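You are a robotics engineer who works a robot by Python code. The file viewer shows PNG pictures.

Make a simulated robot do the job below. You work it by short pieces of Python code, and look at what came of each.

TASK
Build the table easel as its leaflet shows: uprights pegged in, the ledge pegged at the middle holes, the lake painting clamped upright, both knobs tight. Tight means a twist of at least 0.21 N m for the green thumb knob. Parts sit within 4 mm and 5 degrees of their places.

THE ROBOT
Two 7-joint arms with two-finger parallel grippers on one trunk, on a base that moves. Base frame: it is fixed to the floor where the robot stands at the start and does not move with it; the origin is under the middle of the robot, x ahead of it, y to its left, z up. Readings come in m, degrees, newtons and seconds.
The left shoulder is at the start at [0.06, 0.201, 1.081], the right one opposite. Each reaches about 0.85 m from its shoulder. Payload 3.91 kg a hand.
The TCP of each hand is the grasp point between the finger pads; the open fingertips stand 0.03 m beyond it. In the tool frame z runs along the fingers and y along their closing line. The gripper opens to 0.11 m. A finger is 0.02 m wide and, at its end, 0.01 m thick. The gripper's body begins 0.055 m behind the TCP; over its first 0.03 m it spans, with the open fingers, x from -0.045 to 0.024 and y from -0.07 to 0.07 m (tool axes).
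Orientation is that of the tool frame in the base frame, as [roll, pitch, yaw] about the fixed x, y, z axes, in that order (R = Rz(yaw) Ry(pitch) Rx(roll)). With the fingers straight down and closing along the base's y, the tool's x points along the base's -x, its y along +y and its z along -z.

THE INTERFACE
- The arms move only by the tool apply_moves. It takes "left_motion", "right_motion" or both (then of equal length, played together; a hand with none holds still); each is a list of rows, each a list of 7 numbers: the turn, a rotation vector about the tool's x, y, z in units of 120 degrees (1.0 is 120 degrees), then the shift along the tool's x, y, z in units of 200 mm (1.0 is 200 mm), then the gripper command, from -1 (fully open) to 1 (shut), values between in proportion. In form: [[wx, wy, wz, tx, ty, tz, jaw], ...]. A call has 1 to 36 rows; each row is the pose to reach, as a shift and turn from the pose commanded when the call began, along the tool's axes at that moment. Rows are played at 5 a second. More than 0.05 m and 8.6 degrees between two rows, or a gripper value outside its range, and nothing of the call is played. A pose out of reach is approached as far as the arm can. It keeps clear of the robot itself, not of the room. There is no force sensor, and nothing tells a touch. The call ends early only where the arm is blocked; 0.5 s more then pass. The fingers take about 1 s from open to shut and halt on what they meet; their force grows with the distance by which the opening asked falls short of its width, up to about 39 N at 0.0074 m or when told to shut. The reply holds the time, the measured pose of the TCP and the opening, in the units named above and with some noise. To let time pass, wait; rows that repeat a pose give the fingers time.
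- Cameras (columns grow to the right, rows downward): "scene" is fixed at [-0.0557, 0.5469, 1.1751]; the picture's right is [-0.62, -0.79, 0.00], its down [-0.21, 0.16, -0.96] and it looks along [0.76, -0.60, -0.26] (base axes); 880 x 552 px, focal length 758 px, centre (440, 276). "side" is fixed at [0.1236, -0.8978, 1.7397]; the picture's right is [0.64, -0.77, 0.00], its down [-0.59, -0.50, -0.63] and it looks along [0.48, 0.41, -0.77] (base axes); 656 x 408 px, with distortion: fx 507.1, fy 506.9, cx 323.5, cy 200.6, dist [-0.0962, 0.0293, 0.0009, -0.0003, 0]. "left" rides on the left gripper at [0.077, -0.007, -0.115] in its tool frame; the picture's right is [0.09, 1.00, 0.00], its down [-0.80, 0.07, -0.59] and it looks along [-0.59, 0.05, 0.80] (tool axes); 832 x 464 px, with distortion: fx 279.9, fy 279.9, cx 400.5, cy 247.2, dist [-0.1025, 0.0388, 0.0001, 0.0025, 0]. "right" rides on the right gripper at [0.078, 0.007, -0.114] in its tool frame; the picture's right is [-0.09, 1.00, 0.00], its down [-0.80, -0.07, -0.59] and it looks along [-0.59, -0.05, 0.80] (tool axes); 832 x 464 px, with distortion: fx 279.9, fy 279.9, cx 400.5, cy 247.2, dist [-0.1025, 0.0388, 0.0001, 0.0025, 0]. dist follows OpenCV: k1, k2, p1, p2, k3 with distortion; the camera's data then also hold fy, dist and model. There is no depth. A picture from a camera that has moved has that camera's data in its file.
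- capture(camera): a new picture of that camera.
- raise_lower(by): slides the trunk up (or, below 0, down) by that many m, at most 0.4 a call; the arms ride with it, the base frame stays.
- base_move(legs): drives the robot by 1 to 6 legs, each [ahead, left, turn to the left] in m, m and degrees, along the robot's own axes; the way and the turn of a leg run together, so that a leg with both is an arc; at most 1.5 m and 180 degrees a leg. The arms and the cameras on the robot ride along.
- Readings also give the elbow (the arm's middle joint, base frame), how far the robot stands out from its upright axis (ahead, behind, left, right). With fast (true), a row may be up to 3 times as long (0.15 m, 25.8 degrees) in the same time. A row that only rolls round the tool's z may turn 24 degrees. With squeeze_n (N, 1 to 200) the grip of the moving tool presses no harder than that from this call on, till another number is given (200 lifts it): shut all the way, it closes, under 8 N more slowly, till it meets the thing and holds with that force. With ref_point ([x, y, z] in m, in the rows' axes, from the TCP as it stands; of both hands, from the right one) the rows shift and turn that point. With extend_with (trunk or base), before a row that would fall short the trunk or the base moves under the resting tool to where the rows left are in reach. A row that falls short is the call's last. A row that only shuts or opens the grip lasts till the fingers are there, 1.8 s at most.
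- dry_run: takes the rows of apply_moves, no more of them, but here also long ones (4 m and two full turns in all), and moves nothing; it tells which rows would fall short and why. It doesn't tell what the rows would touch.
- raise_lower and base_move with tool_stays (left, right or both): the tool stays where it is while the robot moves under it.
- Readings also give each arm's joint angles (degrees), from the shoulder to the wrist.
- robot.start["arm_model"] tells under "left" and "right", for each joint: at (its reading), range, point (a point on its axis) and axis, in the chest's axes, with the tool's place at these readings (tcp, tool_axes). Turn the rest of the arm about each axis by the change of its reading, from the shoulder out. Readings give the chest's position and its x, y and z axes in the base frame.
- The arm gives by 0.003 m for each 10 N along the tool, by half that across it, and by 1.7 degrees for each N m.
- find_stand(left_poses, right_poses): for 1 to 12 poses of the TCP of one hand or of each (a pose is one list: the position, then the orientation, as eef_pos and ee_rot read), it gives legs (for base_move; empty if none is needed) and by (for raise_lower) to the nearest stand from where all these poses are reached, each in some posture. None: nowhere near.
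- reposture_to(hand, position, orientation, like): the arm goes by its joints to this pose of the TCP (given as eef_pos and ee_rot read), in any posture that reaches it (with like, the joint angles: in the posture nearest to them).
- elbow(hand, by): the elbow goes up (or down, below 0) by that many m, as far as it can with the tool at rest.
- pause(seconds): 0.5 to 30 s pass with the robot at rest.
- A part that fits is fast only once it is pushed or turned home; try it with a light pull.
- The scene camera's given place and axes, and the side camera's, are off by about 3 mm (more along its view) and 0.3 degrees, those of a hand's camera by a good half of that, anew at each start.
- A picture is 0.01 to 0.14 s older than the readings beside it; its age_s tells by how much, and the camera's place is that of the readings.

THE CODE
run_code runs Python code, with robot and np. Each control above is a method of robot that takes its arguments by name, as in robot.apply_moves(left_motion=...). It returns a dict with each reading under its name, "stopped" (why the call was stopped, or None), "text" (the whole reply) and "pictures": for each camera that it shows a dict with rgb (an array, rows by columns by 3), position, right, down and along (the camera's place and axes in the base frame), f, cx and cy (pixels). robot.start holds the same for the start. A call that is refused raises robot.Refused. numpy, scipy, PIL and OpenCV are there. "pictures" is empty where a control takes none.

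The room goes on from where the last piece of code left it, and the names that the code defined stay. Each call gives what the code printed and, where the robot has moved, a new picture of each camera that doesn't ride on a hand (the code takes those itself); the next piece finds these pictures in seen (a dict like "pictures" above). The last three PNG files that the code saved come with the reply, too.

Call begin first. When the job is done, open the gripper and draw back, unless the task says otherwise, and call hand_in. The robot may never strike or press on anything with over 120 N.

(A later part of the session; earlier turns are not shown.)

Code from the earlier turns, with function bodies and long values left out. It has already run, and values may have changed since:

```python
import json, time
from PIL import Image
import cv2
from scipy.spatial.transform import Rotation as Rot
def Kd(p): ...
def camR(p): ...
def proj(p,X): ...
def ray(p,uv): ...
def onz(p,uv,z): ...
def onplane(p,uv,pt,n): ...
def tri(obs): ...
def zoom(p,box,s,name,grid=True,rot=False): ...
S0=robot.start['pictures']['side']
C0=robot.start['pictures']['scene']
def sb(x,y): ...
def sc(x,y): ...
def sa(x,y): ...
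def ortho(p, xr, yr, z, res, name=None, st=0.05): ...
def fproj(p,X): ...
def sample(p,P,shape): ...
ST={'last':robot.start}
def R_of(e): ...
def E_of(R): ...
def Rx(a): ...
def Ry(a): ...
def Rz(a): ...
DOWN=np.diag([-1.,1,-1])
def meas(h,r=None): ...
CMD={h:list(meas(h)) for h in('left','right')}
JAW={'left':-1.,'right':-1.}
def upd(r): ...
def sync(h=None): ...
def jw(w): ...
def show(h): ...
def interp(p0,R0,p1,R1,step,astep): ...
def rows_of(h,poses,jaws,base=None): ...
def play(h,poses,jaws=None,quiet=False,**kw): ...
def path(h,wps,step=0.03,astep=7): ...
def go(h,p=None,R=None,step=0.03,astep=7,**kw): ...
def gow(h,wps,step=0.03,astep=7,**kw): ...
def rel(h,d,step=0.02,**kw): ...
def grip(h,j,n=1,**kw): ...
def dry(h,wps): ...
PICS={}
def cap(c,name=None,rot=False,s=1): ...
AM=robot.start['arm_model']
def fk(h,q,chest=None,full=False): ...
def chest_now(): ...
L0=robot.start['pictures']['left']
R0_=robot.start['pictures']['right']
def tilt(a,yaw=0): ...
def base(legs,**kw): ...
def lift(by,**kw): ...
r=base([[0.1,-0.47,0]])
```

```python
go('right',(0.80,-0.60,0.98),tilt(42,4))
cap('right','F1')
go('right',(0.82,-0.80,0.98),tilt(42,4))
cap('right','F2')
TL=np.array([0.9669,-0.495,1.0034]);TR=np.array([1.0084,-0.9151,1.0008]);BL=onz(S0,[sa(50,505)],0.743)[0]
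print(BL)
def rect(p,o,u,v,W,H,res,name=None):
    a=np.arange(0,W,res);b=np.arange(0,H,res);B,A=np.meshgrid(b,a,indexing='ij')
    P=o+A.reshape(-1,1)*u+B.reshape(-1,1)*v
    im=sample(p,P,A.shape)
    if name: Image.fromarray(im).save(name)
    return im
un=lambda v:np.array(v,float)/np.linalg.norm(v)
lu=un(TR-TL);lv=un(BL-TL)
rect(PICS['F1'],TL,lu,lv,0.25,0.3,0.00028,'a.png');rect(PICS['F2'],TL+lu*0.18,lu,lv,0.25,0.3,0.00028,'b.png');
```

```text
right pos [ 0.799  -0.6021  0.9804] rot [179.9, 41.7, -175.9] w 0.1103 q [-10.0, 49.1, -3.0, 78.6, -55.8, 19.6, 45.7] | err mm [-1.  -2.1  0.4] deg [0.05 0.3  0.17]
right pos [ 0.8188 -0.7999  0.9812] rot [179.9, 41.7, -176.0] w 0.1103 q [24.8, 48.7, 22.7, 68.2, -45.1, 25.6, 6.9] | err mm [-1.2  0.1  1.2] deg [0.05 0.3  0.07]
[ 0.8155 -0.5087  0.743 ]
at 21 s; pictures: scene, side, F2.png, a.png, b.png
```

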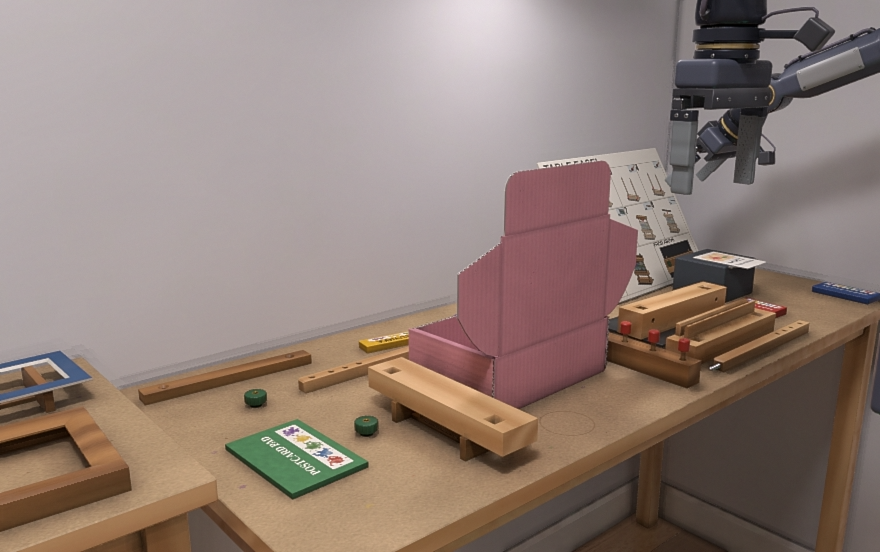

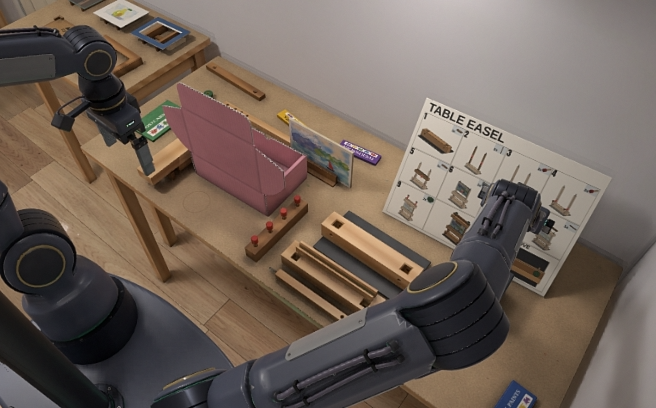

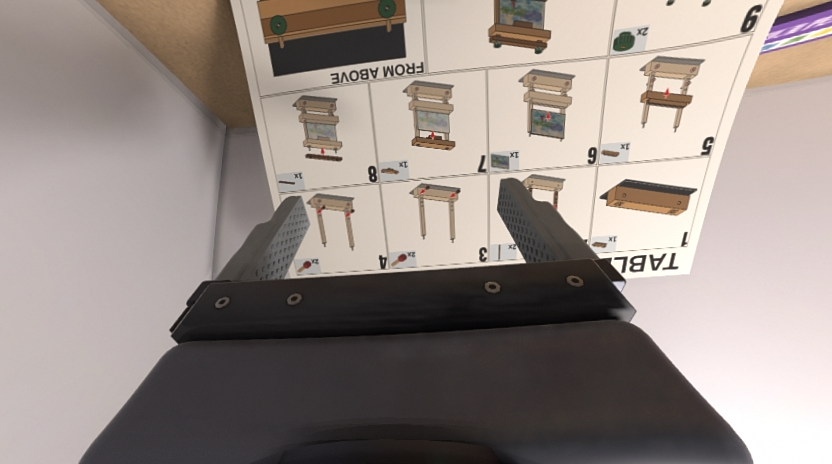

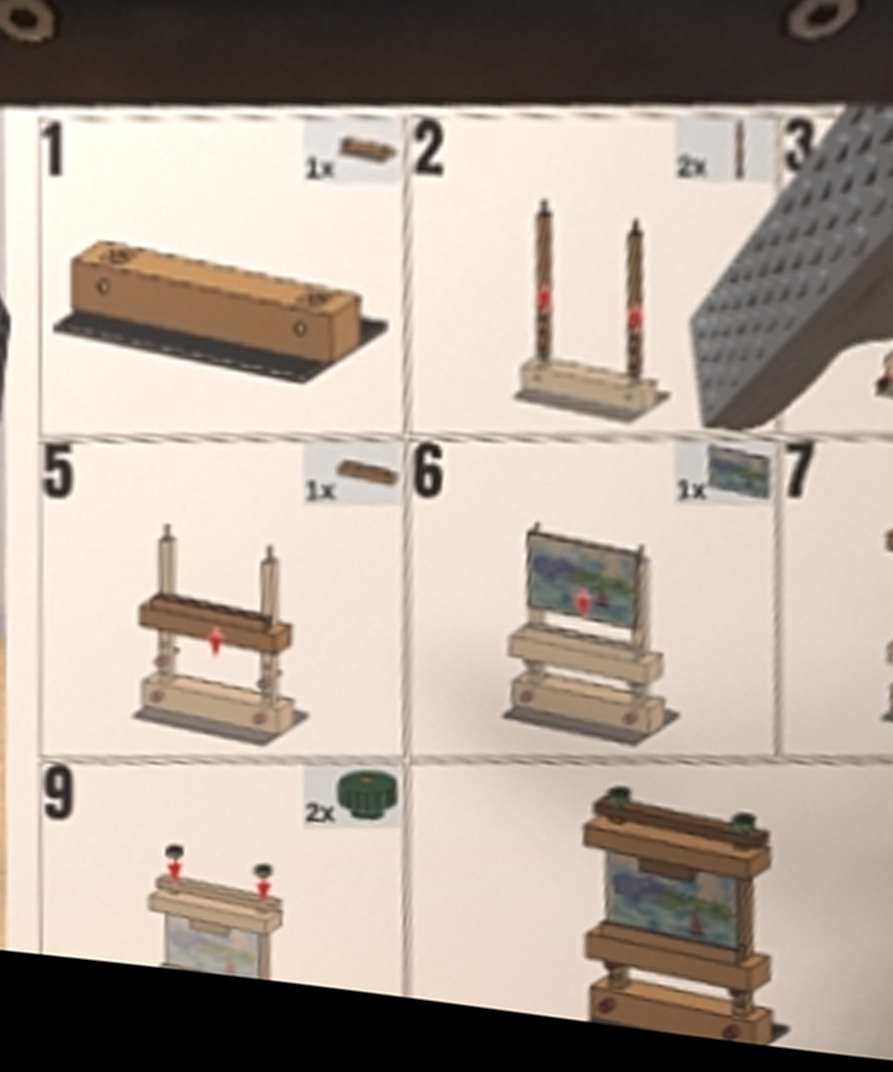

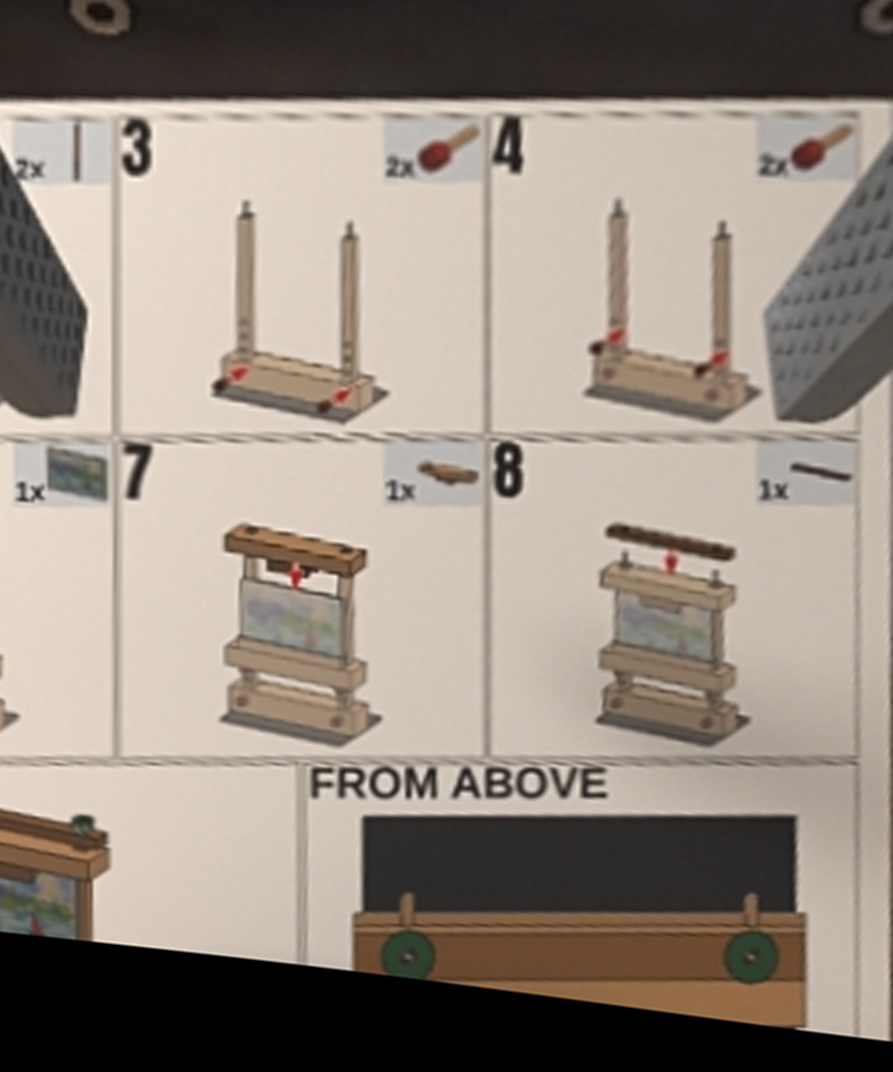

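```python
go('right',(0.835,-0.80,0.89),tilt(35,4))
cap('right','F3')
go('right',(0.825,-0.67,0.87),tilt(38,4))
cap('right','F4')
go('right',(0.85,-0.60,0.93),tilt(42,4))
cap('right','F5')
rect(PICS['F3'],TL+lu*0.23+lv*0.17,lu,lv,0.2,0.14,0.0002,'a.png');rect(PICS['F4'],TL+lu*0.09+lv*0.17,lu,lv,0.17,0.14,0.00016,'b.png');
rect(PICS['F5'],TL+lu*0.0+lv*0.11,lu,lv,0.23,0.14,0.0002,'c.png');
```

```text
right pos [ 0.8329 -0.8     0.891 ] rot [-180.0, 35.2, -175.9] w 0.1103 q [23.7, 60.6, 20.4, 58.6, -44.6, 28.8, 3.8] | err mm [-2.1  0.   1. ] deg [ 0.01 -0.2   0.1 ]
right pos [ 0.8235 -0.6705  0.8698] rot [-179.9, 37.8, -175.8] w 0.1103 q [2.9, 61.3, -0.1, 69.4, -51.4, 15.1, 32.7] | err mm [-1.5 -0.5 -0.2] deg [-0.09  0.19  0.14]
right pos [ 0.8506 -0.6024  0.9305] rot [-179.9, 42.0, -175.7] w 0.1103 q [-5.7, 61.2, -0.6, 64.2, -52.5, 20.0, 39.0] | err mm [ 0.6 -2.4  0.5] deg [-0.07 -0.01  0.23]
at 26 s; pictures: scene, side, a.png, b.png, c.png
```

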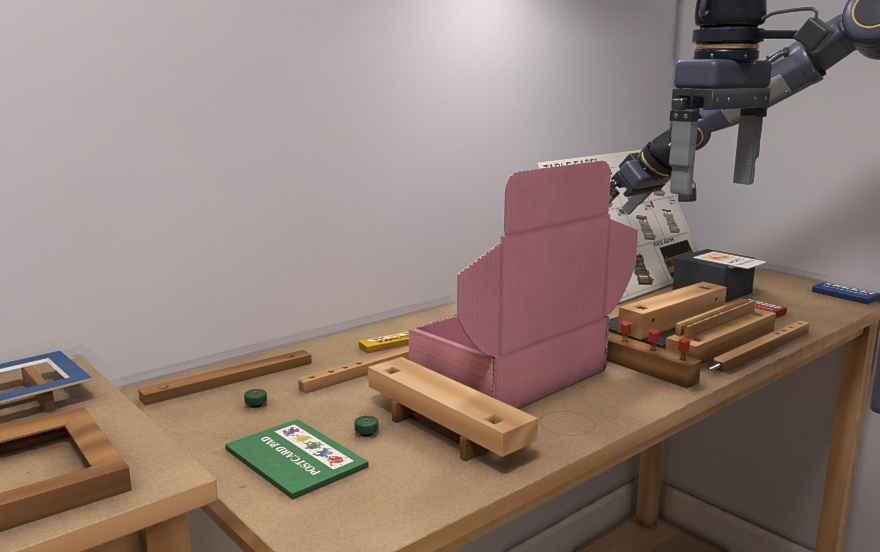

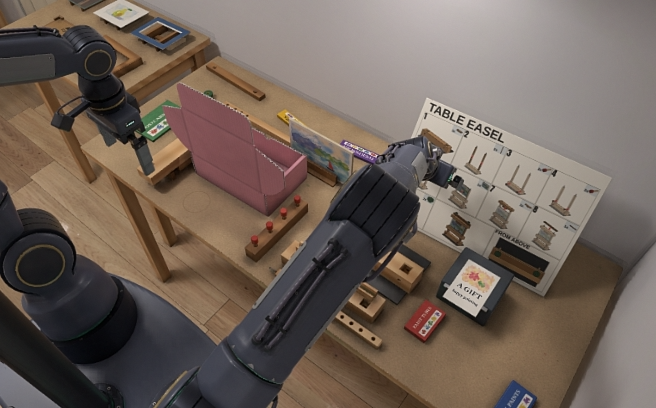

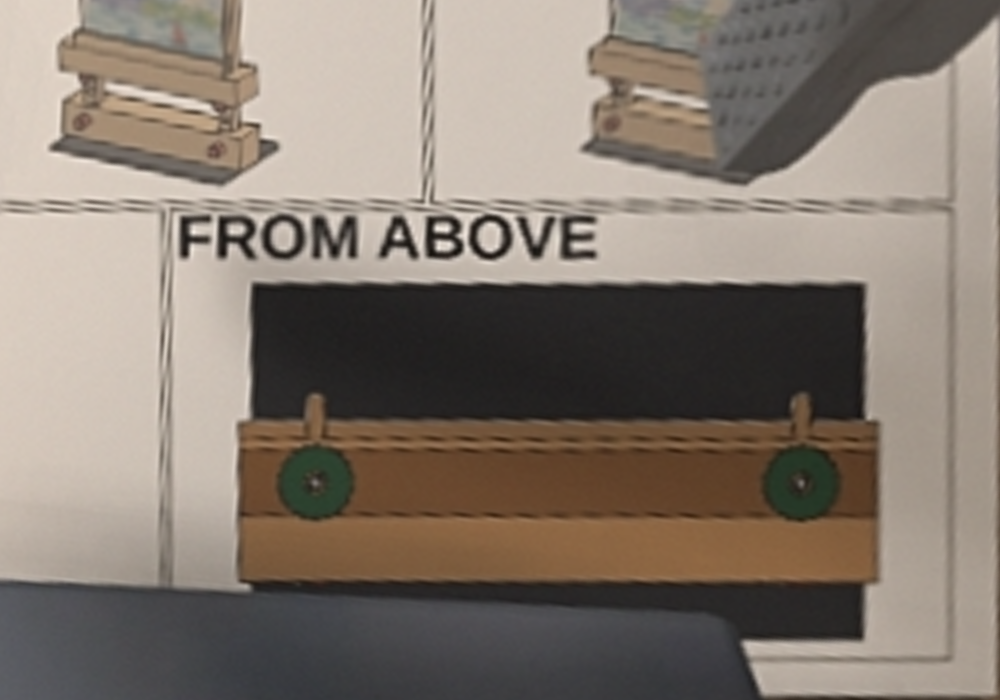

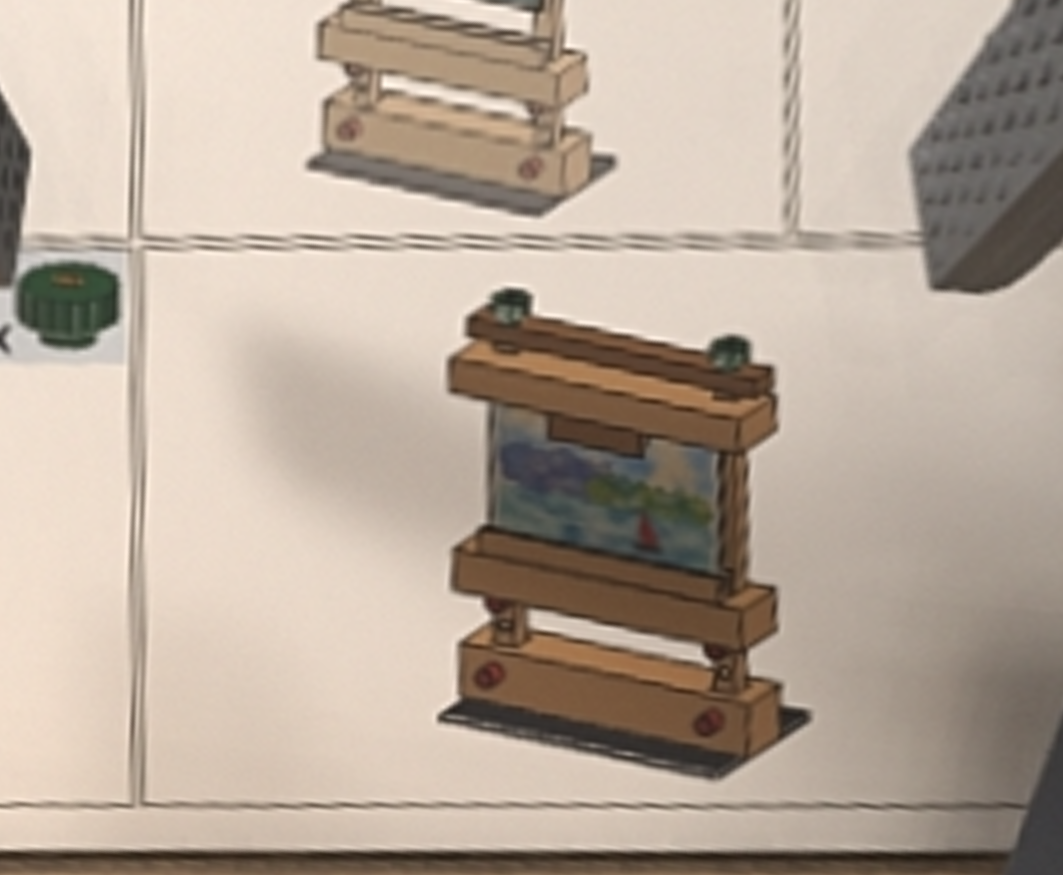

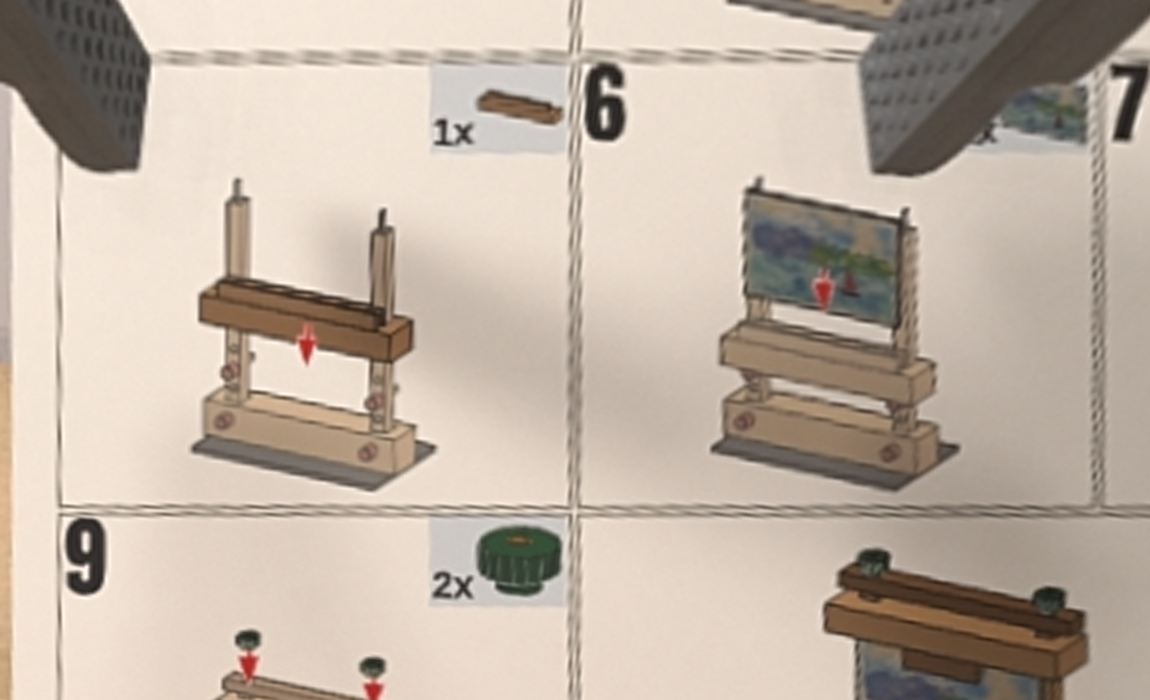

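```python
gow('right',[((0.72,-0.60,0.95),tilt(10,2)),((0.70,-0.565,0.87),tilt(-5,2))])
cap('right','A1',rot=True,s=1.5)
ps=[]
for i in range(8):
    p=cap('right'); ps.append(np.r_[p['tcp'][0],ST['last']['right_ee_rot'],p['position'],p['along']])
print(np.array(ps))
go('right',(0.58,-0.565,0.87),tilt(-5,2))
cap('right','A2',rot=True,s=1.5)
go('right',(0.52,-0.50,0.86),tilt(15,2))
cap('right','A3',rot=True,s=1.5);
```

```text
right pos [ 0.702  -0.5684  0.87  ] rot [-179.8, -5.3, -178.1] w 0.1103 q [-3.5, 66.2, 12.2, 59.7, -33.0, 67.6, 25.2] | err mm [ 2.  -3.4  0. ] deg [-0.21  0.29 -0.08]
[[   0.702    -0.5684    0.87   -179.8      -5.3    -178.1       0.6337   -0.5619    0.9886    0.5183   -0.0359   -0.8544]
 [   0.702    -0.5684    0.87   -179.8      -5.3    -178.1       0.6337   -0.5619    0.9886    0.5183   -0.0359   -0.8544]
 [   0.702    -0.5684    0.87   -179.8      -5.3    -178.1       0.6337   -0.5619    0.9886    0.5183   -0.0359   -0.8544]
 [   0.702    -0.5684    0.87   -179.8      -5.3    -178.1       0.6337   -0.5619    0.9886    0.5183   -0.0359   -0.8544]
 [   0.702    -0.5684    0.87   -179.8      -5.3    -178.1       0.6337   -0.5619    0.9886    0.5183   -0.0359   -0.8544]
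 [   0.702    -0.5684    0.87   -179.8      -5.3    -178.1       0.6337   -0.5619    0.9886    0.5183   -0.0359   -0.8544]
 [   0.702    -0.5684    0.87   -179.8      -5.3    -178.1       0.6337   -0.5619    0.9886    0.5183   -0.0359   -0.8544]
 [   0.702    -0.5684    0.87   -179.8      -5.3    -178.1       0.6337   -0.5619    0.9886    0.5183   -0.0359   -0.8544]]
right pos [ 0.5786 -0.5657  0.8715] rot [-179.9, -5.0, -178.1] w 0.1103 q [-5.5, 51.0, 9.6, 93.9, -34.5, 50.8, 37.4] | err mm [-1.4 -0.7  1.5] deg [-0.1  -0.   -0.09]
right pos [ 0.5179 -0.4998  0.8594] rot [179.9, 14.8, -178.2] w 0.1103 q [-35.0, 49.4, -10.8, 115.9, -56.6, 19.1, 78.8] | err mm [-2.1  0.2 -0.6] deg [ 0.09  0.2  -0.17]
at 30 s; pictures: scene, side, A1.png, A2.png, A3.png
```

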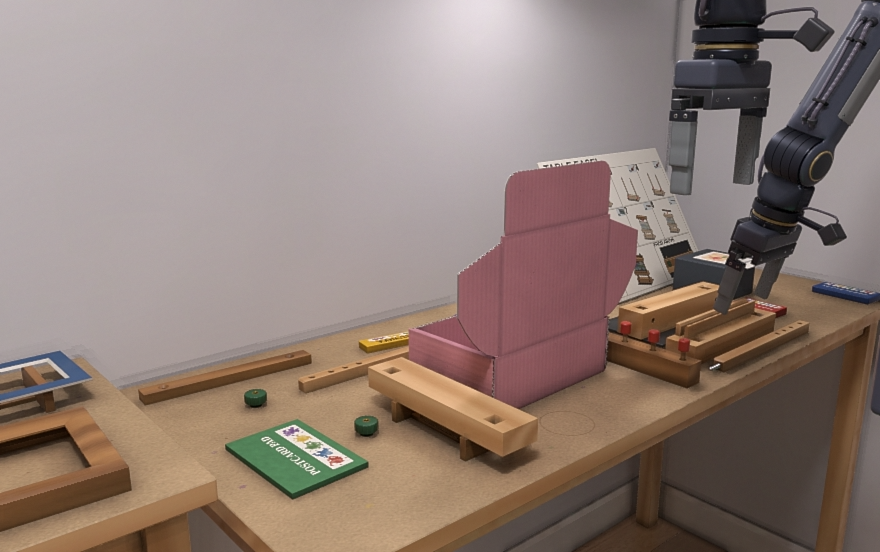

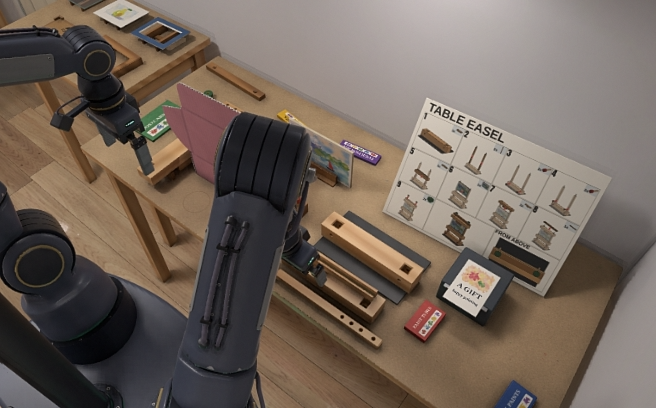

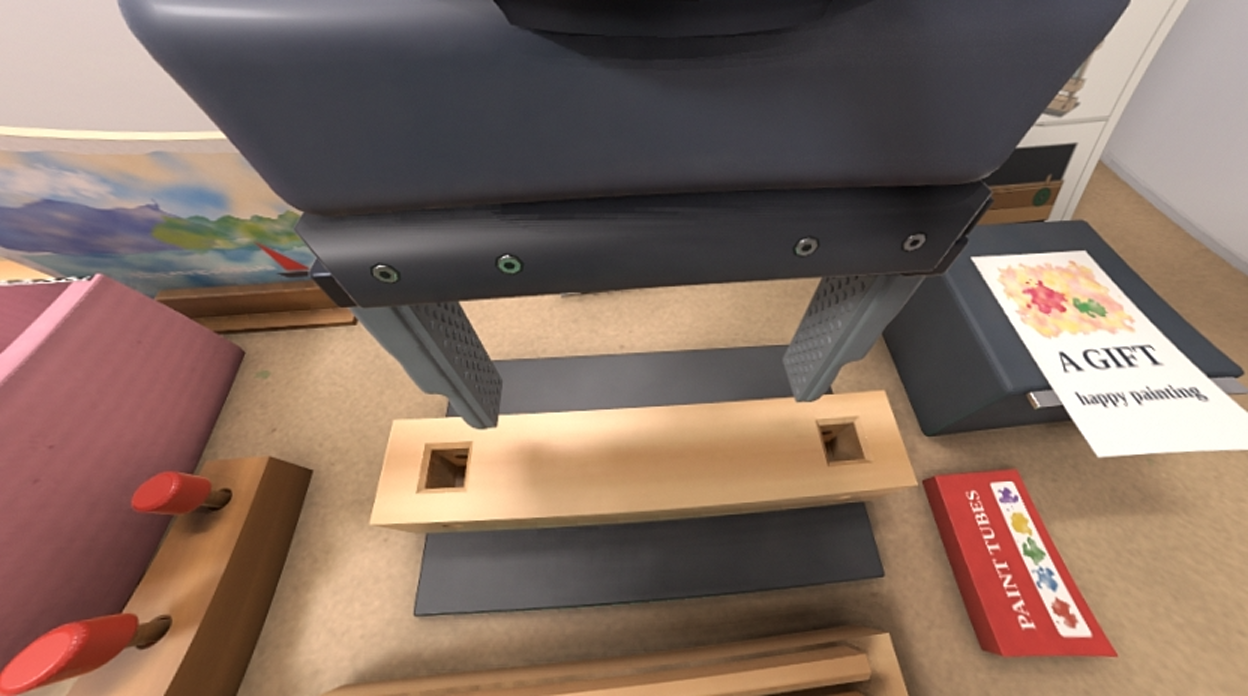

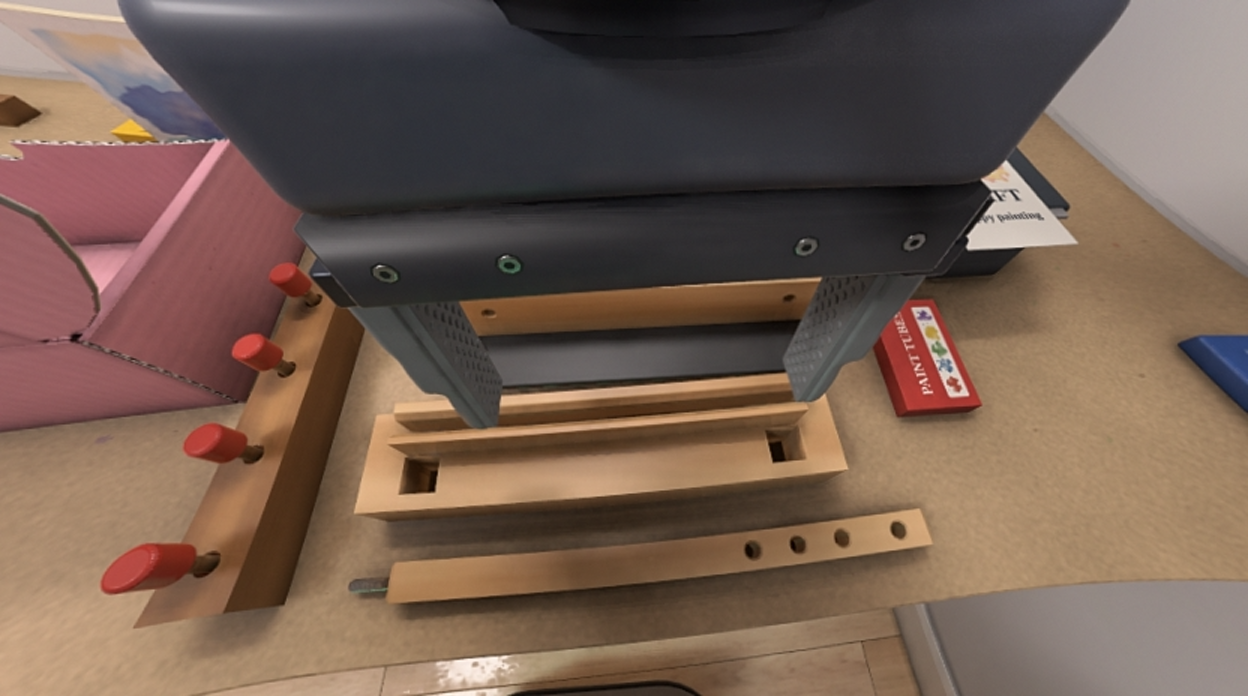

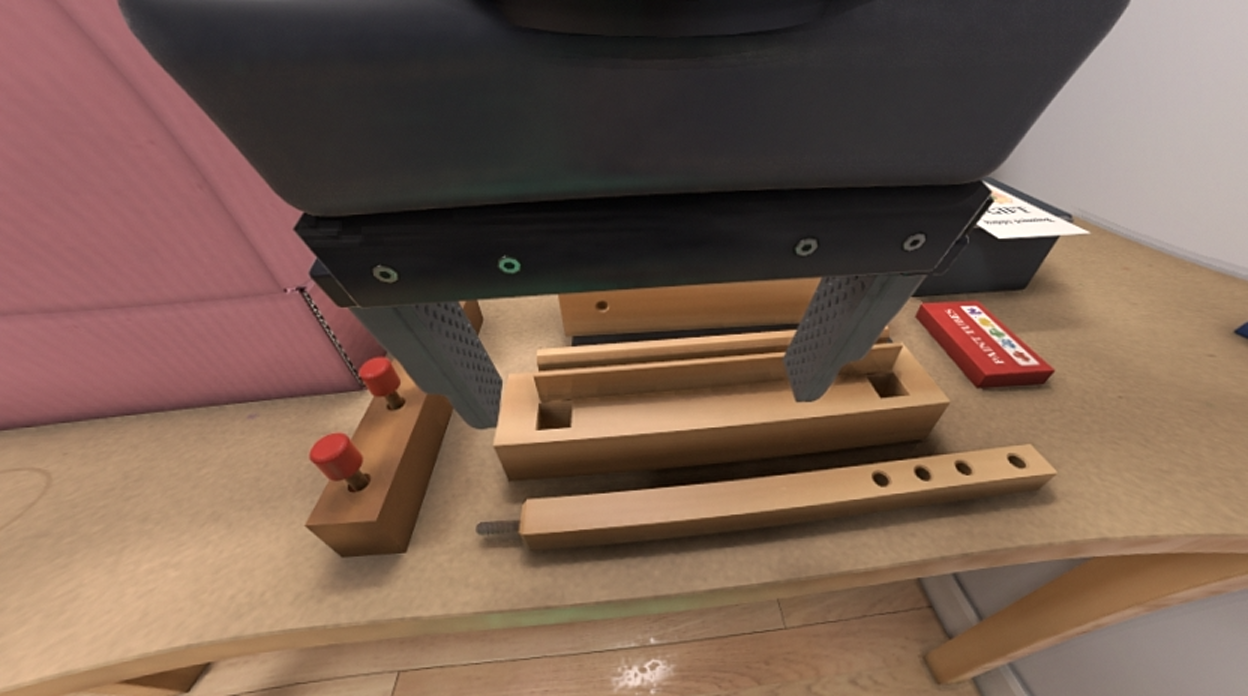

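```python
ps=[];ims=[]
for i in range(12):
    upd(robot.pause(seconds=0.5))
    a=ST['last']['right_eef_pos']
    p=cap('right'); ps.append(np.r_[a,p['tcp'][0],ST['last']['right_ee_rot'],p['position'],fk('right',ST['last']['right_joint angles'])[0]]); ims.append(p['rgb'])
ps=np.array(ps);print(ps);print(ps.std(0)); print(ps.mean(0),CMD['right'][0])
g=[cv2.cvtColor(i,cv2.COLOR_RGB2GRAY).astype(np.float32)[20:170,200:600] for i in ims]
print([np.round(cv2.phaseCorrelate(g[0],x)[0],2).tolist() for x in g])
```

```text
[[   0.5182   -0.501     0.8599    0.5182   -0.501     0.8599  179.9      14.7    -178.1       0.414    -0.497     0.9504    0.5162   -0.5009    0.8598]
 [   0.5184   -0.501     0.8599    0.5184   -0.501     0.8599  179.9      14.6    -178.1       0.4142   -0.497     0.9504    0.5163   -0.5014    0.8596]
 [   0.5183   -0.501     0.8599    0.5183   -0.501     0.8599  179.9      14.6    -178.1       0.4141   -0.497     0.9504    0.5163   -0.5014    0.8596]
 [   0.5183   -0.501     0.8599    0.5183   -0.501     0.8599  179.9      14.6    -178.1       0.4141   -0.497     0.9504    0.5163   -0.5014    0.8596]
 [   0.5183   -0.501     0.8599    0.5183   -0.501     0.8599  179.9      14.6    -178.1       0.4141   -0.497     0.9504    0.5163   -0.5015    0.8596]
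 [   0.5183   -0.501     0.8599    0.5183   -0.501     0.8599  179.9      14.6    -178.1       0.4141   -0.497     0.9504    0.5163   -0.5015    0.8596]
 [   0.5183   -0.501     0.8599    0.5183   -0.501     0.8599  179.9      14.6    -178.1       0.4141   -0.497     0.9504    0.5163   -0.5014    0.8596]
 [   0.5183   -0.501     0.8599    0.5183   -0.501     0.8599  179.9      14.6    -178.1       0.4141   -0.497     0.9504    0.5163   -0.5014    0.8596]
 [   0.5183   -0.501     0.8599    0.5183   -0.501     0.8599  179.9      14.6    -178.1       0.4141   -0.497     0.9504    0.5163   -0.5014    0.8596]
 [   0.5183   -0.501     0.8599    0.5183   -0.501     0.8599  179.9      14.6    -178.1       0.4141   -0.497     0.9504    0.5163   -0.5014    0.8596]
 [   0.5183   -0.501     0.8599    0.5183   -0.501     0.8599  179.9      14.6    -178.1       0.4141   -0.497     0.9504    0.5163   -0.5014    0.8596]
 [   0.5183   -0.501     0.8599    0.5183   -0.501     0.8599  179.9      14.6    -178.1       0.4141   -0.497     0.9504    0.5163   -0.5014    0.8596]]
[0.     0.     0.     0.     0.     0.     0.     0.0276 0.     0.     0.     0.     0.     0.0001 0.0001]
[   0.5183   -0.501     0.8599    0.5183   -0.501     0.8599  179.9      14.6083 -178.1       0.4141   -0.497     0.9504    0.5163   -0.5013    0.8596] [ 0.52 -0.5   0.86]
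[[0.0, 0.0], [0.01, -0.09], [0.05, -0.05], [0.06, -0.05], [0.07, -0.04], [0.07, -0.05], [0.07, -0.03], [0.06, -0.06], [0.06, -0.05], [0.06, -0.04], [0.07, -0.05], [0.06, -0.04]]
at 36 s; pictures: scene, side
```

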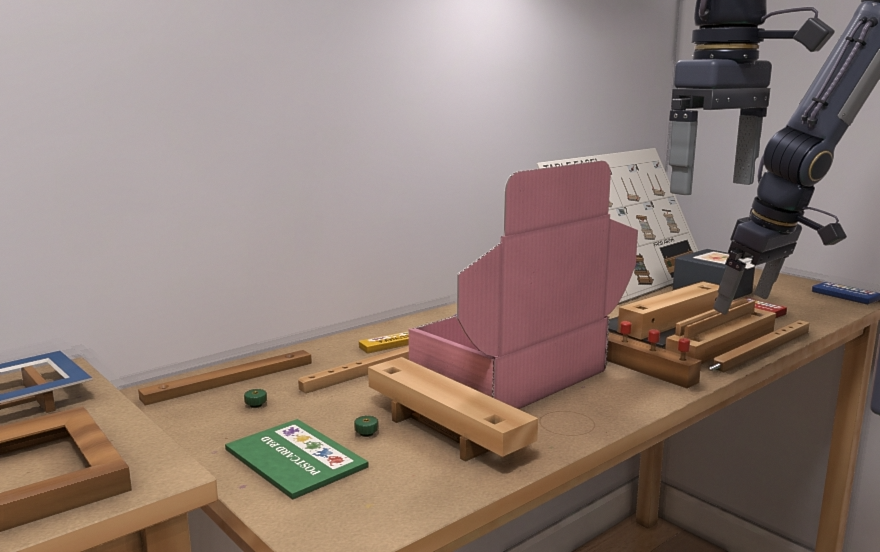

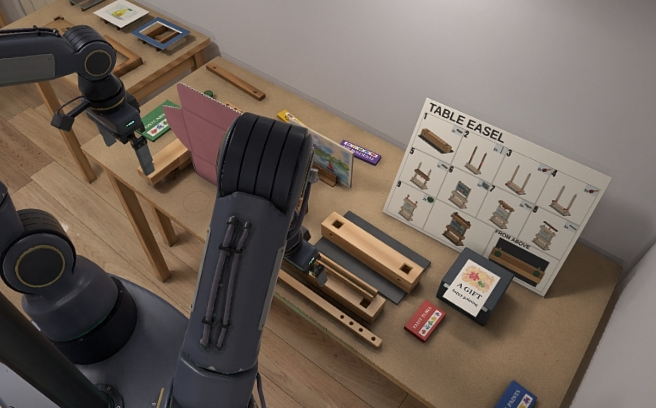

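```python
print('flap r outer top',tri([(S0,sb(556,410)),(C0,sc(743,250))]))
print('flap r inner top',tri([(S0,sb(457,325)),(C0,sc(674,212))]))
print('flap r bottom',tri([(S0,sb(495,490)),(C0,sc(667,466))]))
print('flap l outer top',tri([(S0,sb(147,192)),(C0,sc(295,360))]))
print('flap l inner top',tri([(S0,sb(208,198)),(C0,sc(404,282))]))
def snap(c,name=None,t=0.8,**kw):
    upd(robot.pause(seconds=t)); p=cap(c,name,**kw); p['q']=list(ST['last'][c+'_joint angles']) if c in CMD else None; p['cam']=c; return p
CAL={'right':[],'left':[]}
views=[((0.58,-0.55,0.90),tilt(10,0)),((0.68,-0.55,0.90),tilt(10,0)),((0.72,-0.65,0.90),tilt(20,0)),((0.62,-0.68,0.90),tilt(0,0)),
((0.62,-0.66,0.90),tilt(10,35)),((0.62,-0.60,0.88),tilt(15,65)),((0.66,-0.60,0.90),tilt(-5,90)),((0.66,-0.56,0.93),tilt(0,45)),
((0.64,-0.60,0.93),tilt(0,-30)),((0.66,-0.64,0.90),tilt(5,-60)),((0.64,-0.68,0.90),tilt(-10,-85)),((0.68,-0.60,0.95),tilt(-10,0)),((0.70,-0.58,0.87),tilt(25,0)),((0.60,-0.60,0.85),tilt(30,10))]
for p_,R_ in views:
    go('right',p_,R_); CAL['right'].append(snap('right'))
def sheet(ps,name,n=3,s=0.55):
    ims=[cv2.resize(p['rgb'][::-1,::-1],None,fx=s,fy=s,interpolation=cv2.INTER_AREA) for p in ps]
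    while len(ims)%n: ims.append(ims[0]*0)
    Image.fromarray(np.vstack([np.hstack(ims[i:i+n]) for i in range(0,len(ims),n)])).save(name)
sheet(CAL['right'],'a.png')
```

```text
flap r outer top (array([ 0.6282, -0.3627,  0.946 ]), [[-0.0, 0.1], [-0.1, -0.2]])
flap r inner top (array([ 0.6205, -0.2878,  0.9788]), [[-0.0, 0.2], [-0.2, -0.2]])
flap r bottom (array([ 0.6234, -0.2996,  0.8253]), [[0.1, -0.2], [0.2, 0.1]])
flap l outer top (array([0.5968, 0.0061, 0.9462]), [[0.0, -0.2], [0.3, 0.3]])
flap l inner top (array([ 0.6018, -0.0648,  0.9736]), [[-0.0, 0.4], [-0.5, -0.7]])
right pos [ 0.5782 -0.5515  0.9005] rot [180.0, 10.1, -179.8] w 0.1103 q [-15.1, 43.2, 2.7, 105.0, -43.7, 35.7, 52.5] | err mm [-1.8 -1.5  0.5] deg [ 0.  -0.1  0.2]
right pos [ 0.6786 -0.5524  0.8987] rot [-179.9, 10.0, -179.8] w 0.1103 q [-8.7, 53.7, 7.7, 81.5, -39.9, 46.6, 40.0] | err mm [-1.4 -2.4 -1.3] deg [-0.1  -0.    0.18]
right pos [ 0.72   -0.6506  0.9012] rot [179.9, 19.8, -180.0] w 0.1103 q [0.7, 49.3, 4.7, 83.6, -43.7, 34.5, 32.6] | err mm [ 0.  -0.6  1.2] deg [0.09 0.2  0.03]
right pos [ 0.6187 -0.681   0.8999] rot [179.8, 0.1, -179.9] w 0.1103 q [7.8, 43.5, 10.4, 91.7, -35.8, 50.9, 24.6] | err mm [-1.3 -1.  -0.1] deg [ 0.2 -0.1  0.1]
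right pos [ 0.6191 -0.6614  0.9002] rot [-179.9, 9.8, -144.9] w 0.1103 q [13.9, 41.8, 18.4, 98.2, -42.7, 40.9, -4.1] | err mm [-0.9 -1.4  0.2] deg [-0.2   0.11  0.08]
right pos [ 0.6192 -0.6006  0.879 ] rot [-179.9, 14.9, -115.0] w 0.1103 q [17.0, 49.0, 27.4, 97.0, -45.1, 39.6, -28.9] | err mm [-0.8 -0.6 -1. ] deg [-0.13 -0.05 -0.03]
right pos [ 0.6584 -0.6025  0.8987] rot [179.8, -4.9, -89.9] w 0.1103 q [5.9, 56.1, 26.4, 79.1, -52.2, 65.8, -48.8] | err mm [-1.6 -2.5 -1.3] deg [0.1  0.2  0.08]
right pos [ 0.6585 -0.5602  0.9295] rot [-179.7, -0.1, -135.2] w 0.1103 q [-1.3, 53.3, 20.8, 77.3, -41.1, 63.9, -6.7] | err mm [-1.5 -0.2 -0.5] deg [-0.28 -0.14 -0.2 ]
right pos [ 0.6391 -0.6008  0.9302] rot [-180.0, -0.3, 149.9] w 0.1103 q [-5.4, 46.6, 6.7, 84.3, -29.8, 56.9, 58.9] | err mm [-0.9 -0.8  0.2] deg [ 0.15  0.26 -0.1 ]
right pos [ 0.6592 -0.6421  0.8986] rot [179.9, 5.0, 120.1] w 0.1103 q [-8.2, 49.5, -4.1, 83.0, -28.0, 50.7, 84.1] | err mm [-0.8 -2.1 -1.4] deg [ 0.05 -0.09  0.11]
right pos [ 0.6375 -0.6826  0.9005] rot [-179.9, -10.2, 94.8] w 0.1103 q [3.9, 44.8, -1.2, 85.4, -11.8, 50.3, 88.7] | err mm [-2.5 -2.6  0.5] deg [ 0.19  0.12 -0.18]
right pos [ 0.68   -0.6006  0.9515] rot [-180.0, -10.4, -179.9] w 0.1103 q [-1.2, 57.0, 15.8, 61.2, -30.8, 80.1, 24.0] | err mm [ 0.  -0.6  1.5] deg [-0.   0.4  0.1]
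right pos [ 0.699  -0.5799  0.8706] rot [-180.0, 25.1, 179.8] w 0.1103 q [-12.6, 53.7, -4.8, 90.9, -57.1, 22.7, 57.9] | err mm [-1.   0.1  0.6] deg [-0.  -0.1 -0.2]
right pos [ 0.599  -0.6003  0.8497] rot [179.8, 30.1, -169.9] w 0.1103 q [-43.3, 61.2, -48.4, 116.8, -52.9, -21.9, 64.1] | err mm [-1.  -0.3 -0.3] deg [ 0.19 -0.07  0.2 ]
at 70 s; pictures: scene, side, a.png
```

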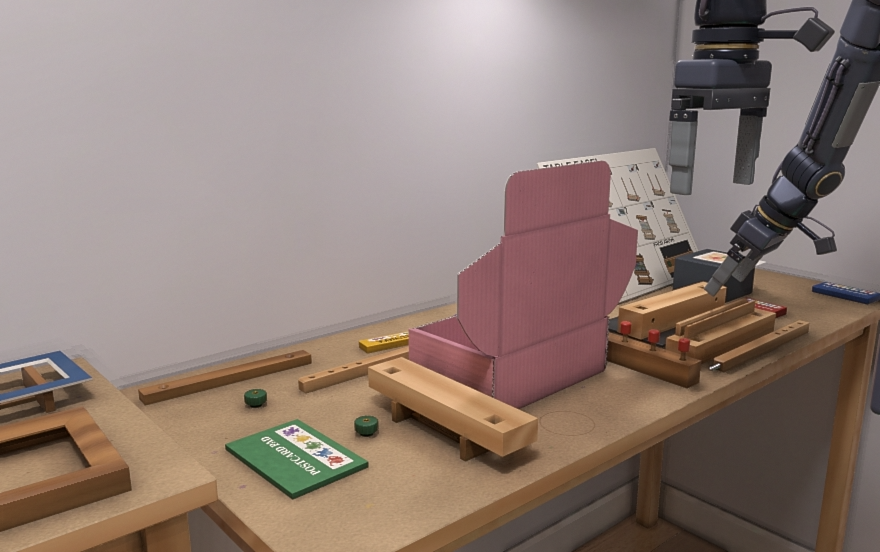

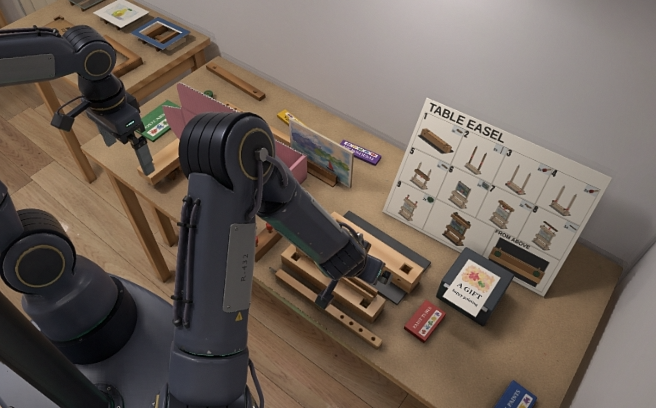

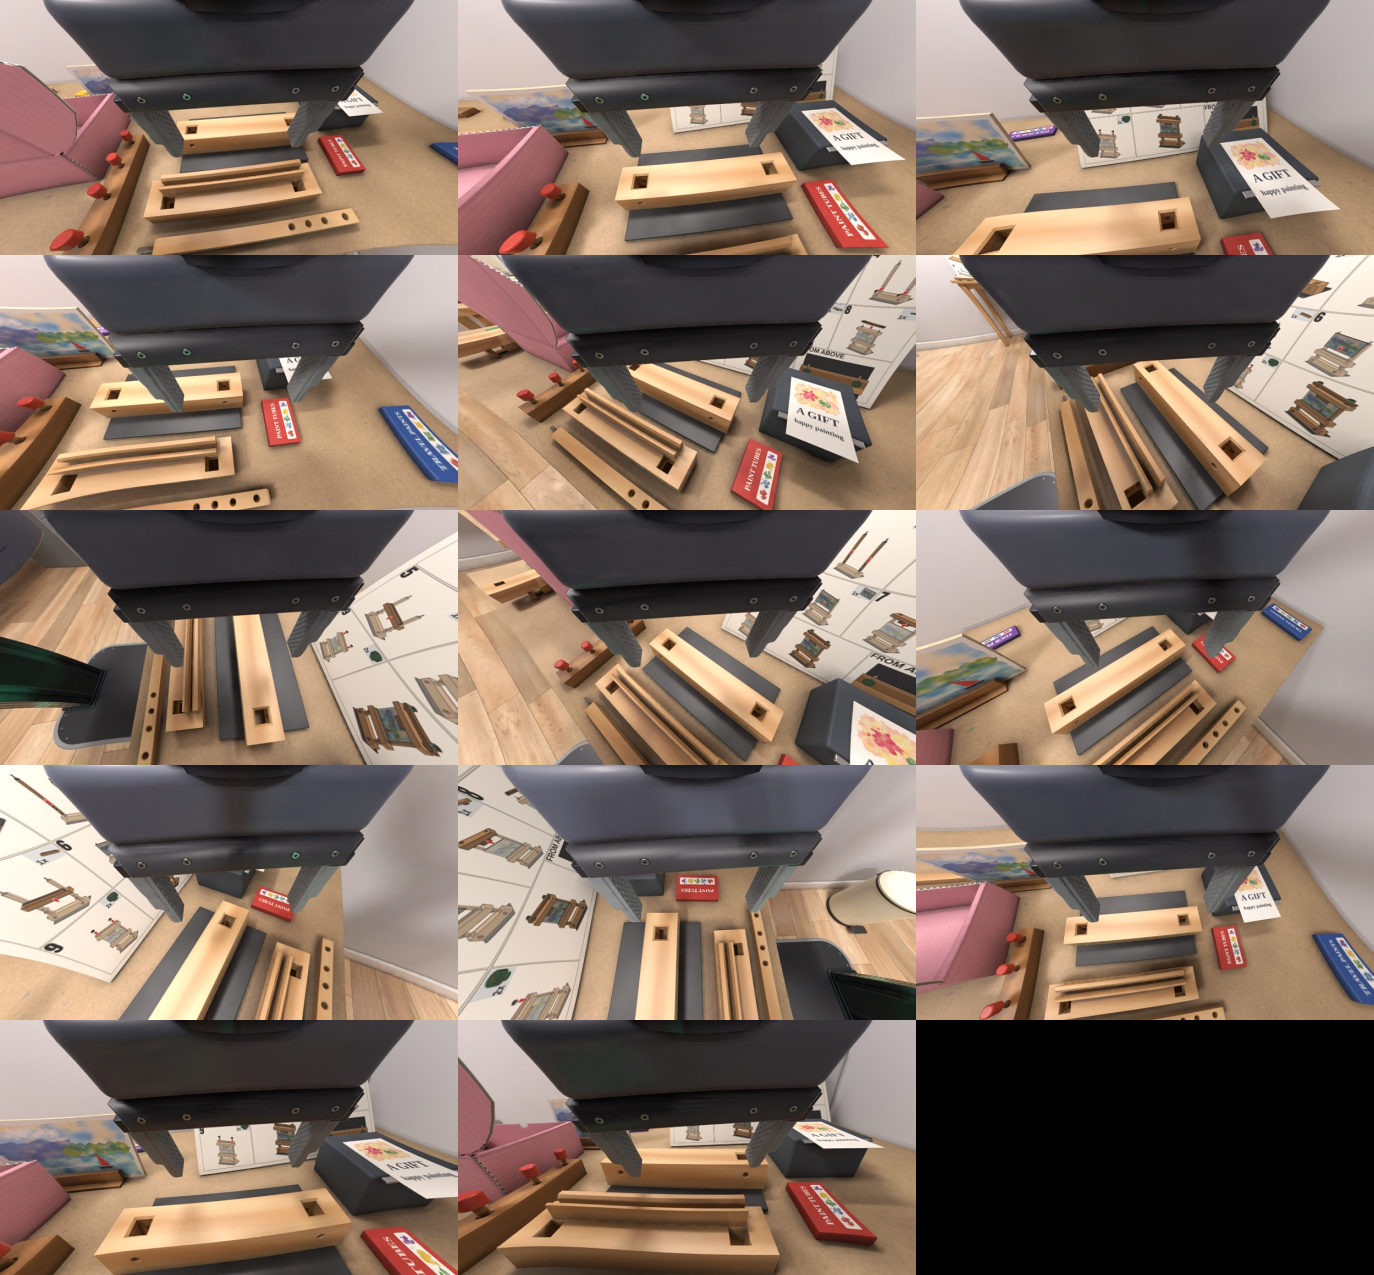

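```python
from scipy.optimize import least_squares
from scipy.sparse import lil_matrix
print('bin',onz(CAL['right'][10],[(831-(880-458)/.55,463-(915-765)/.55)],0.02),onz(CAL['right'][10],[(831-(890-458)/.55,463-(893-765)/.55)],0.3))
def gmask(h):
    m=np.full((464,832),255,np.uint8)
    if h=='right':
        poly=[(75,464),(165,340),(200,275),(225,262),(285,190),(312,195),(312,272),(505,258),(492,175),(520,172),(560,205),(600,255),(625,265),(642,320),(760,464)]
    else:
        poly=[(68,464),(155,318),(185,262),(215,250),(285,178),(308,183),(305,240),(285,268),(500,278),(486,205),(505,195),(545,228),(592,288),(612,305),(628,350),(705,464)]
    cv2.fillPoly(m,[np.array(poly,np.int32)],0); return m
GM={h:gmask(h) for h in CMD}
sift=cv2.SIFT_create(nfeatures=4000,contrastThreshold=0.02)
def feats(p):
    if 'kp' in p: return
    g=cv2.cvtColor(p['rgb'],cv2.COLOR_RGB2GRAY)
    k,d=sift.detectAndCompute(g,GM.get(p.get('cam')))
    d=np.sqrt(d/(d.sum(1,keepdims=True)+1e-6))
    p['kp']=np.array([x.pt for x in k])-0.25; p['ds']=d.astype(np.float32); p['sz']=np.array([x.size for x in k])
def tracks(ps,tol=4):
    for p in ps: feats(p)
    par={}
    def find(a):
        while par.setdefault(a,a)!=a: a=par[a]
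        return a
    bf=cv2.BFMatcher()
    rays=[ray(p,p['kp']) for p in ps]
    for i in range(len(ps)):
        for j in range(i+1,len(ps)):
            b=ps[j]['position']-ps[i]['position']
            for m,n in bf.knnMatch(ps[i]['ds'],ps[j]['ds'],k=2):
                if m.distance<0.75*n.distance and ps[i]['sz'][m.queryIdx]<12:
                    a=rays[i][m.queryIdx];c=rays[j][m.trainIdx]; nn=np.cross(b,a); nn/=np.linalg.norm(nn)+1e-12
                    if abs(nn@c)*280<tol: par[find((i,m.queryIdx))]=find((j,m.trainIdx))
    G={}
    for a in list(par): G.setdefault(find(a),[]).append(a)
    out=[]
    for g in G.values():
        if len(g)<3 or len({a[0] for a in g})<len(g): continue
        X,res=tri([(ps[i],ps[i]['kp'][k]) for i,k in g])
        if np.abs(res).max()<5 and X[2]>0.7 and np.linalg.norm(X-ps[g[0][0]]['position'])<0.7: out.append((X,[(i,ps[i]['kp'][k]) for i,k in g]))
    return out
TR_=tracks(CAL['right']); print(len(TR_),sum(len(t[1]) for t in TR_), np.bincount([o[0] for t in TR_ for o in t[1]]))
MOUNT={'right':np.array([0.078,0.007,-0.114]),'left':np.array([0.077,-0.007,-0.115])}
def corr(p,m,v=None):
    # m: mount correction in tool axes (t,rotvec); v: per view correction in world axes
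    q=dict(p); Rt=p['tcp'][1]; dR=Rot.from_rotvec(Rt@m[3:6]).as_matrix(); pos=p['position']+Rt@m[:3]
    if v is not None: dR=Rot.from_rotvec(v[3:6]).as_matrix()@dR; pos=pos+v[:3]
    q['position']=pos
    for k in('right','down','along'): q[k]=dR@p[k]
    return q
def BA(ps,trs,sp=0.0007,sr=0.1,ms=None):
    n=len(ps);N=len(trs)
    ob=[(i,t,uv) for t,(X,o) in enumerate(trs) for i,uv in o]
    oi=np.array([o[0] for o in ob]);ot=np.array([o[1] for o in ob]);ouv=np.array([o[2] for o in ob])
    ci=[0 if p['cam']=='right' else 1 for p in ps]
    def f(x):
        M=x[:12].reshape(2,6)*1e-3;V=x[12:12+6*n].reshape(n,6)*1e-3;X=x[12+6*n:].reshape(N,3)*1e-3
        r=np.zeros((len(ob),2))
        for i in range(n):
            s=oi==i; r[s]=fproj(corr(ps[i],M[ci[i]],V[i]),X[ot[s]])-ouv[s]
        r=r/0.3; nr=np.linalg.norm(r,axis=1,keepdims=True); r=r*np.sqrt(np.log1p(nr**2/2)*2/(nr**2+1e-9))
        return np.r_[r.ravel(),(V/np.r_[[sp]*3,[np.radians(sr)]*3]).ravel(),(M/np.r_[[0.002]*3,[np.radians(0.2)]*3]).ravel()]
    x0=np.r_[np.zeros(12+6*n),np.array([t[0] for t in trs]).ravel()*1e3]
    S=lil_matrix((2*len(ob)+6*n+12,len(x0)))
    for k in range(len(ob)):
        S[2*k:2*k+2,6*ci[oi[k]]:6*ci[oi[k]]+6]=1;S[2*k:2*k+2,12+6*oi[k]:18+6*oi[k]]=1;S[2*k:2*k+2,12+6*n+3*ot[k]:15+6*n+3*ot[k]]=1
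    for k in range(6*n): S[2*len(ob)+k,12+k]=1
    for k in range(12): S[2*len(ob)+6*n+k,k]=1
    from scipy.optimize._numdiff import approx_derivative,group_columns
    from scipy.sparse.linalg import spsolve
    from scipy.sparse import identity
    S=S.tocsr();grp=group_columns(S);x=x0.copy()
    for it in range(25):
        r=f(x);J=approx_derivative(f,x,sparsity=(S,grp),abs_step=1e-3)
        dx=spsolve((J.T@J+1e-4*identity(len(x))).tocsc(),-J.T@r); x=x+dx*0.8
    M=x[:12].reshape(2,6);V=x[12:12+6*n].reshape(n,6)
    r=f(x)[:2*len(ob)]
    print('med res px',np.median(np.abs(r))*0.3); print('mount mm/mrad',M); print(np.round(V,2))
    return M*1e-3,V*1e-3,x[12+6*n:].reshape(N,3)*1e-3
t=time.time();M_,V_,X_=BA(CAL['right'],TR_);print(time.time()-t)
```

```text
bin [[-0.7137 -0.8801  0.02  ]] [[-0.4622 -0.9334  0.3   ]]
269 998 [ 37 115 140  94  53  51  54  49  55  53  72  81 113  31]
med res px 0.09919577012818476
mount mm/mrad [[-5.2448  0.4636 -1.0808  1.1398 -1.6755  0.1074]
 [ 0.      0.      0.      0.      0.      0.    ]]
[[-0.44 -0.08 -0.32  0.27  1.69  0.21]
 [-0.22  0.91 -0.16 -0.56  0.58 -0.39]
 [-0.79  0.51  0.29  0.78 -0.14 -0.62]
 [-0.04  1.19 -1.04 -0.19 -0.31  0.69]
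 [-0.1  -0.11  0.11  0.13  0.61  0.37]
 [ 1.56  0.14 -0.62  0.1  -0.15 -0.12]
 [ 0.66  0.16  0.53  0.79 -1.41 -0.7 ]
 [ 0.44 -0.64 -0.33 -0.54 -0.26 -0.41]
 [-0.49 -0.39  0.93  0.83  0.34  1.67]
 [ 0.17 -0.33 -1.06  1.2  -0.03  0.04]
 [ 0.07 -2.59  0.49 -4.63 -0.02 -1.49]
 [-1.2   0.32  0.85  1.62  0.37  1.15]
 [-0.34  0.95  0.33 -0.99  0.41 -0.38]
 [ 0.73 -0.04 -0.02 -0.01  0.19 -0.39]]
3.9671409130096436
at 70 s; pictures: none, as the robot has not moved
```

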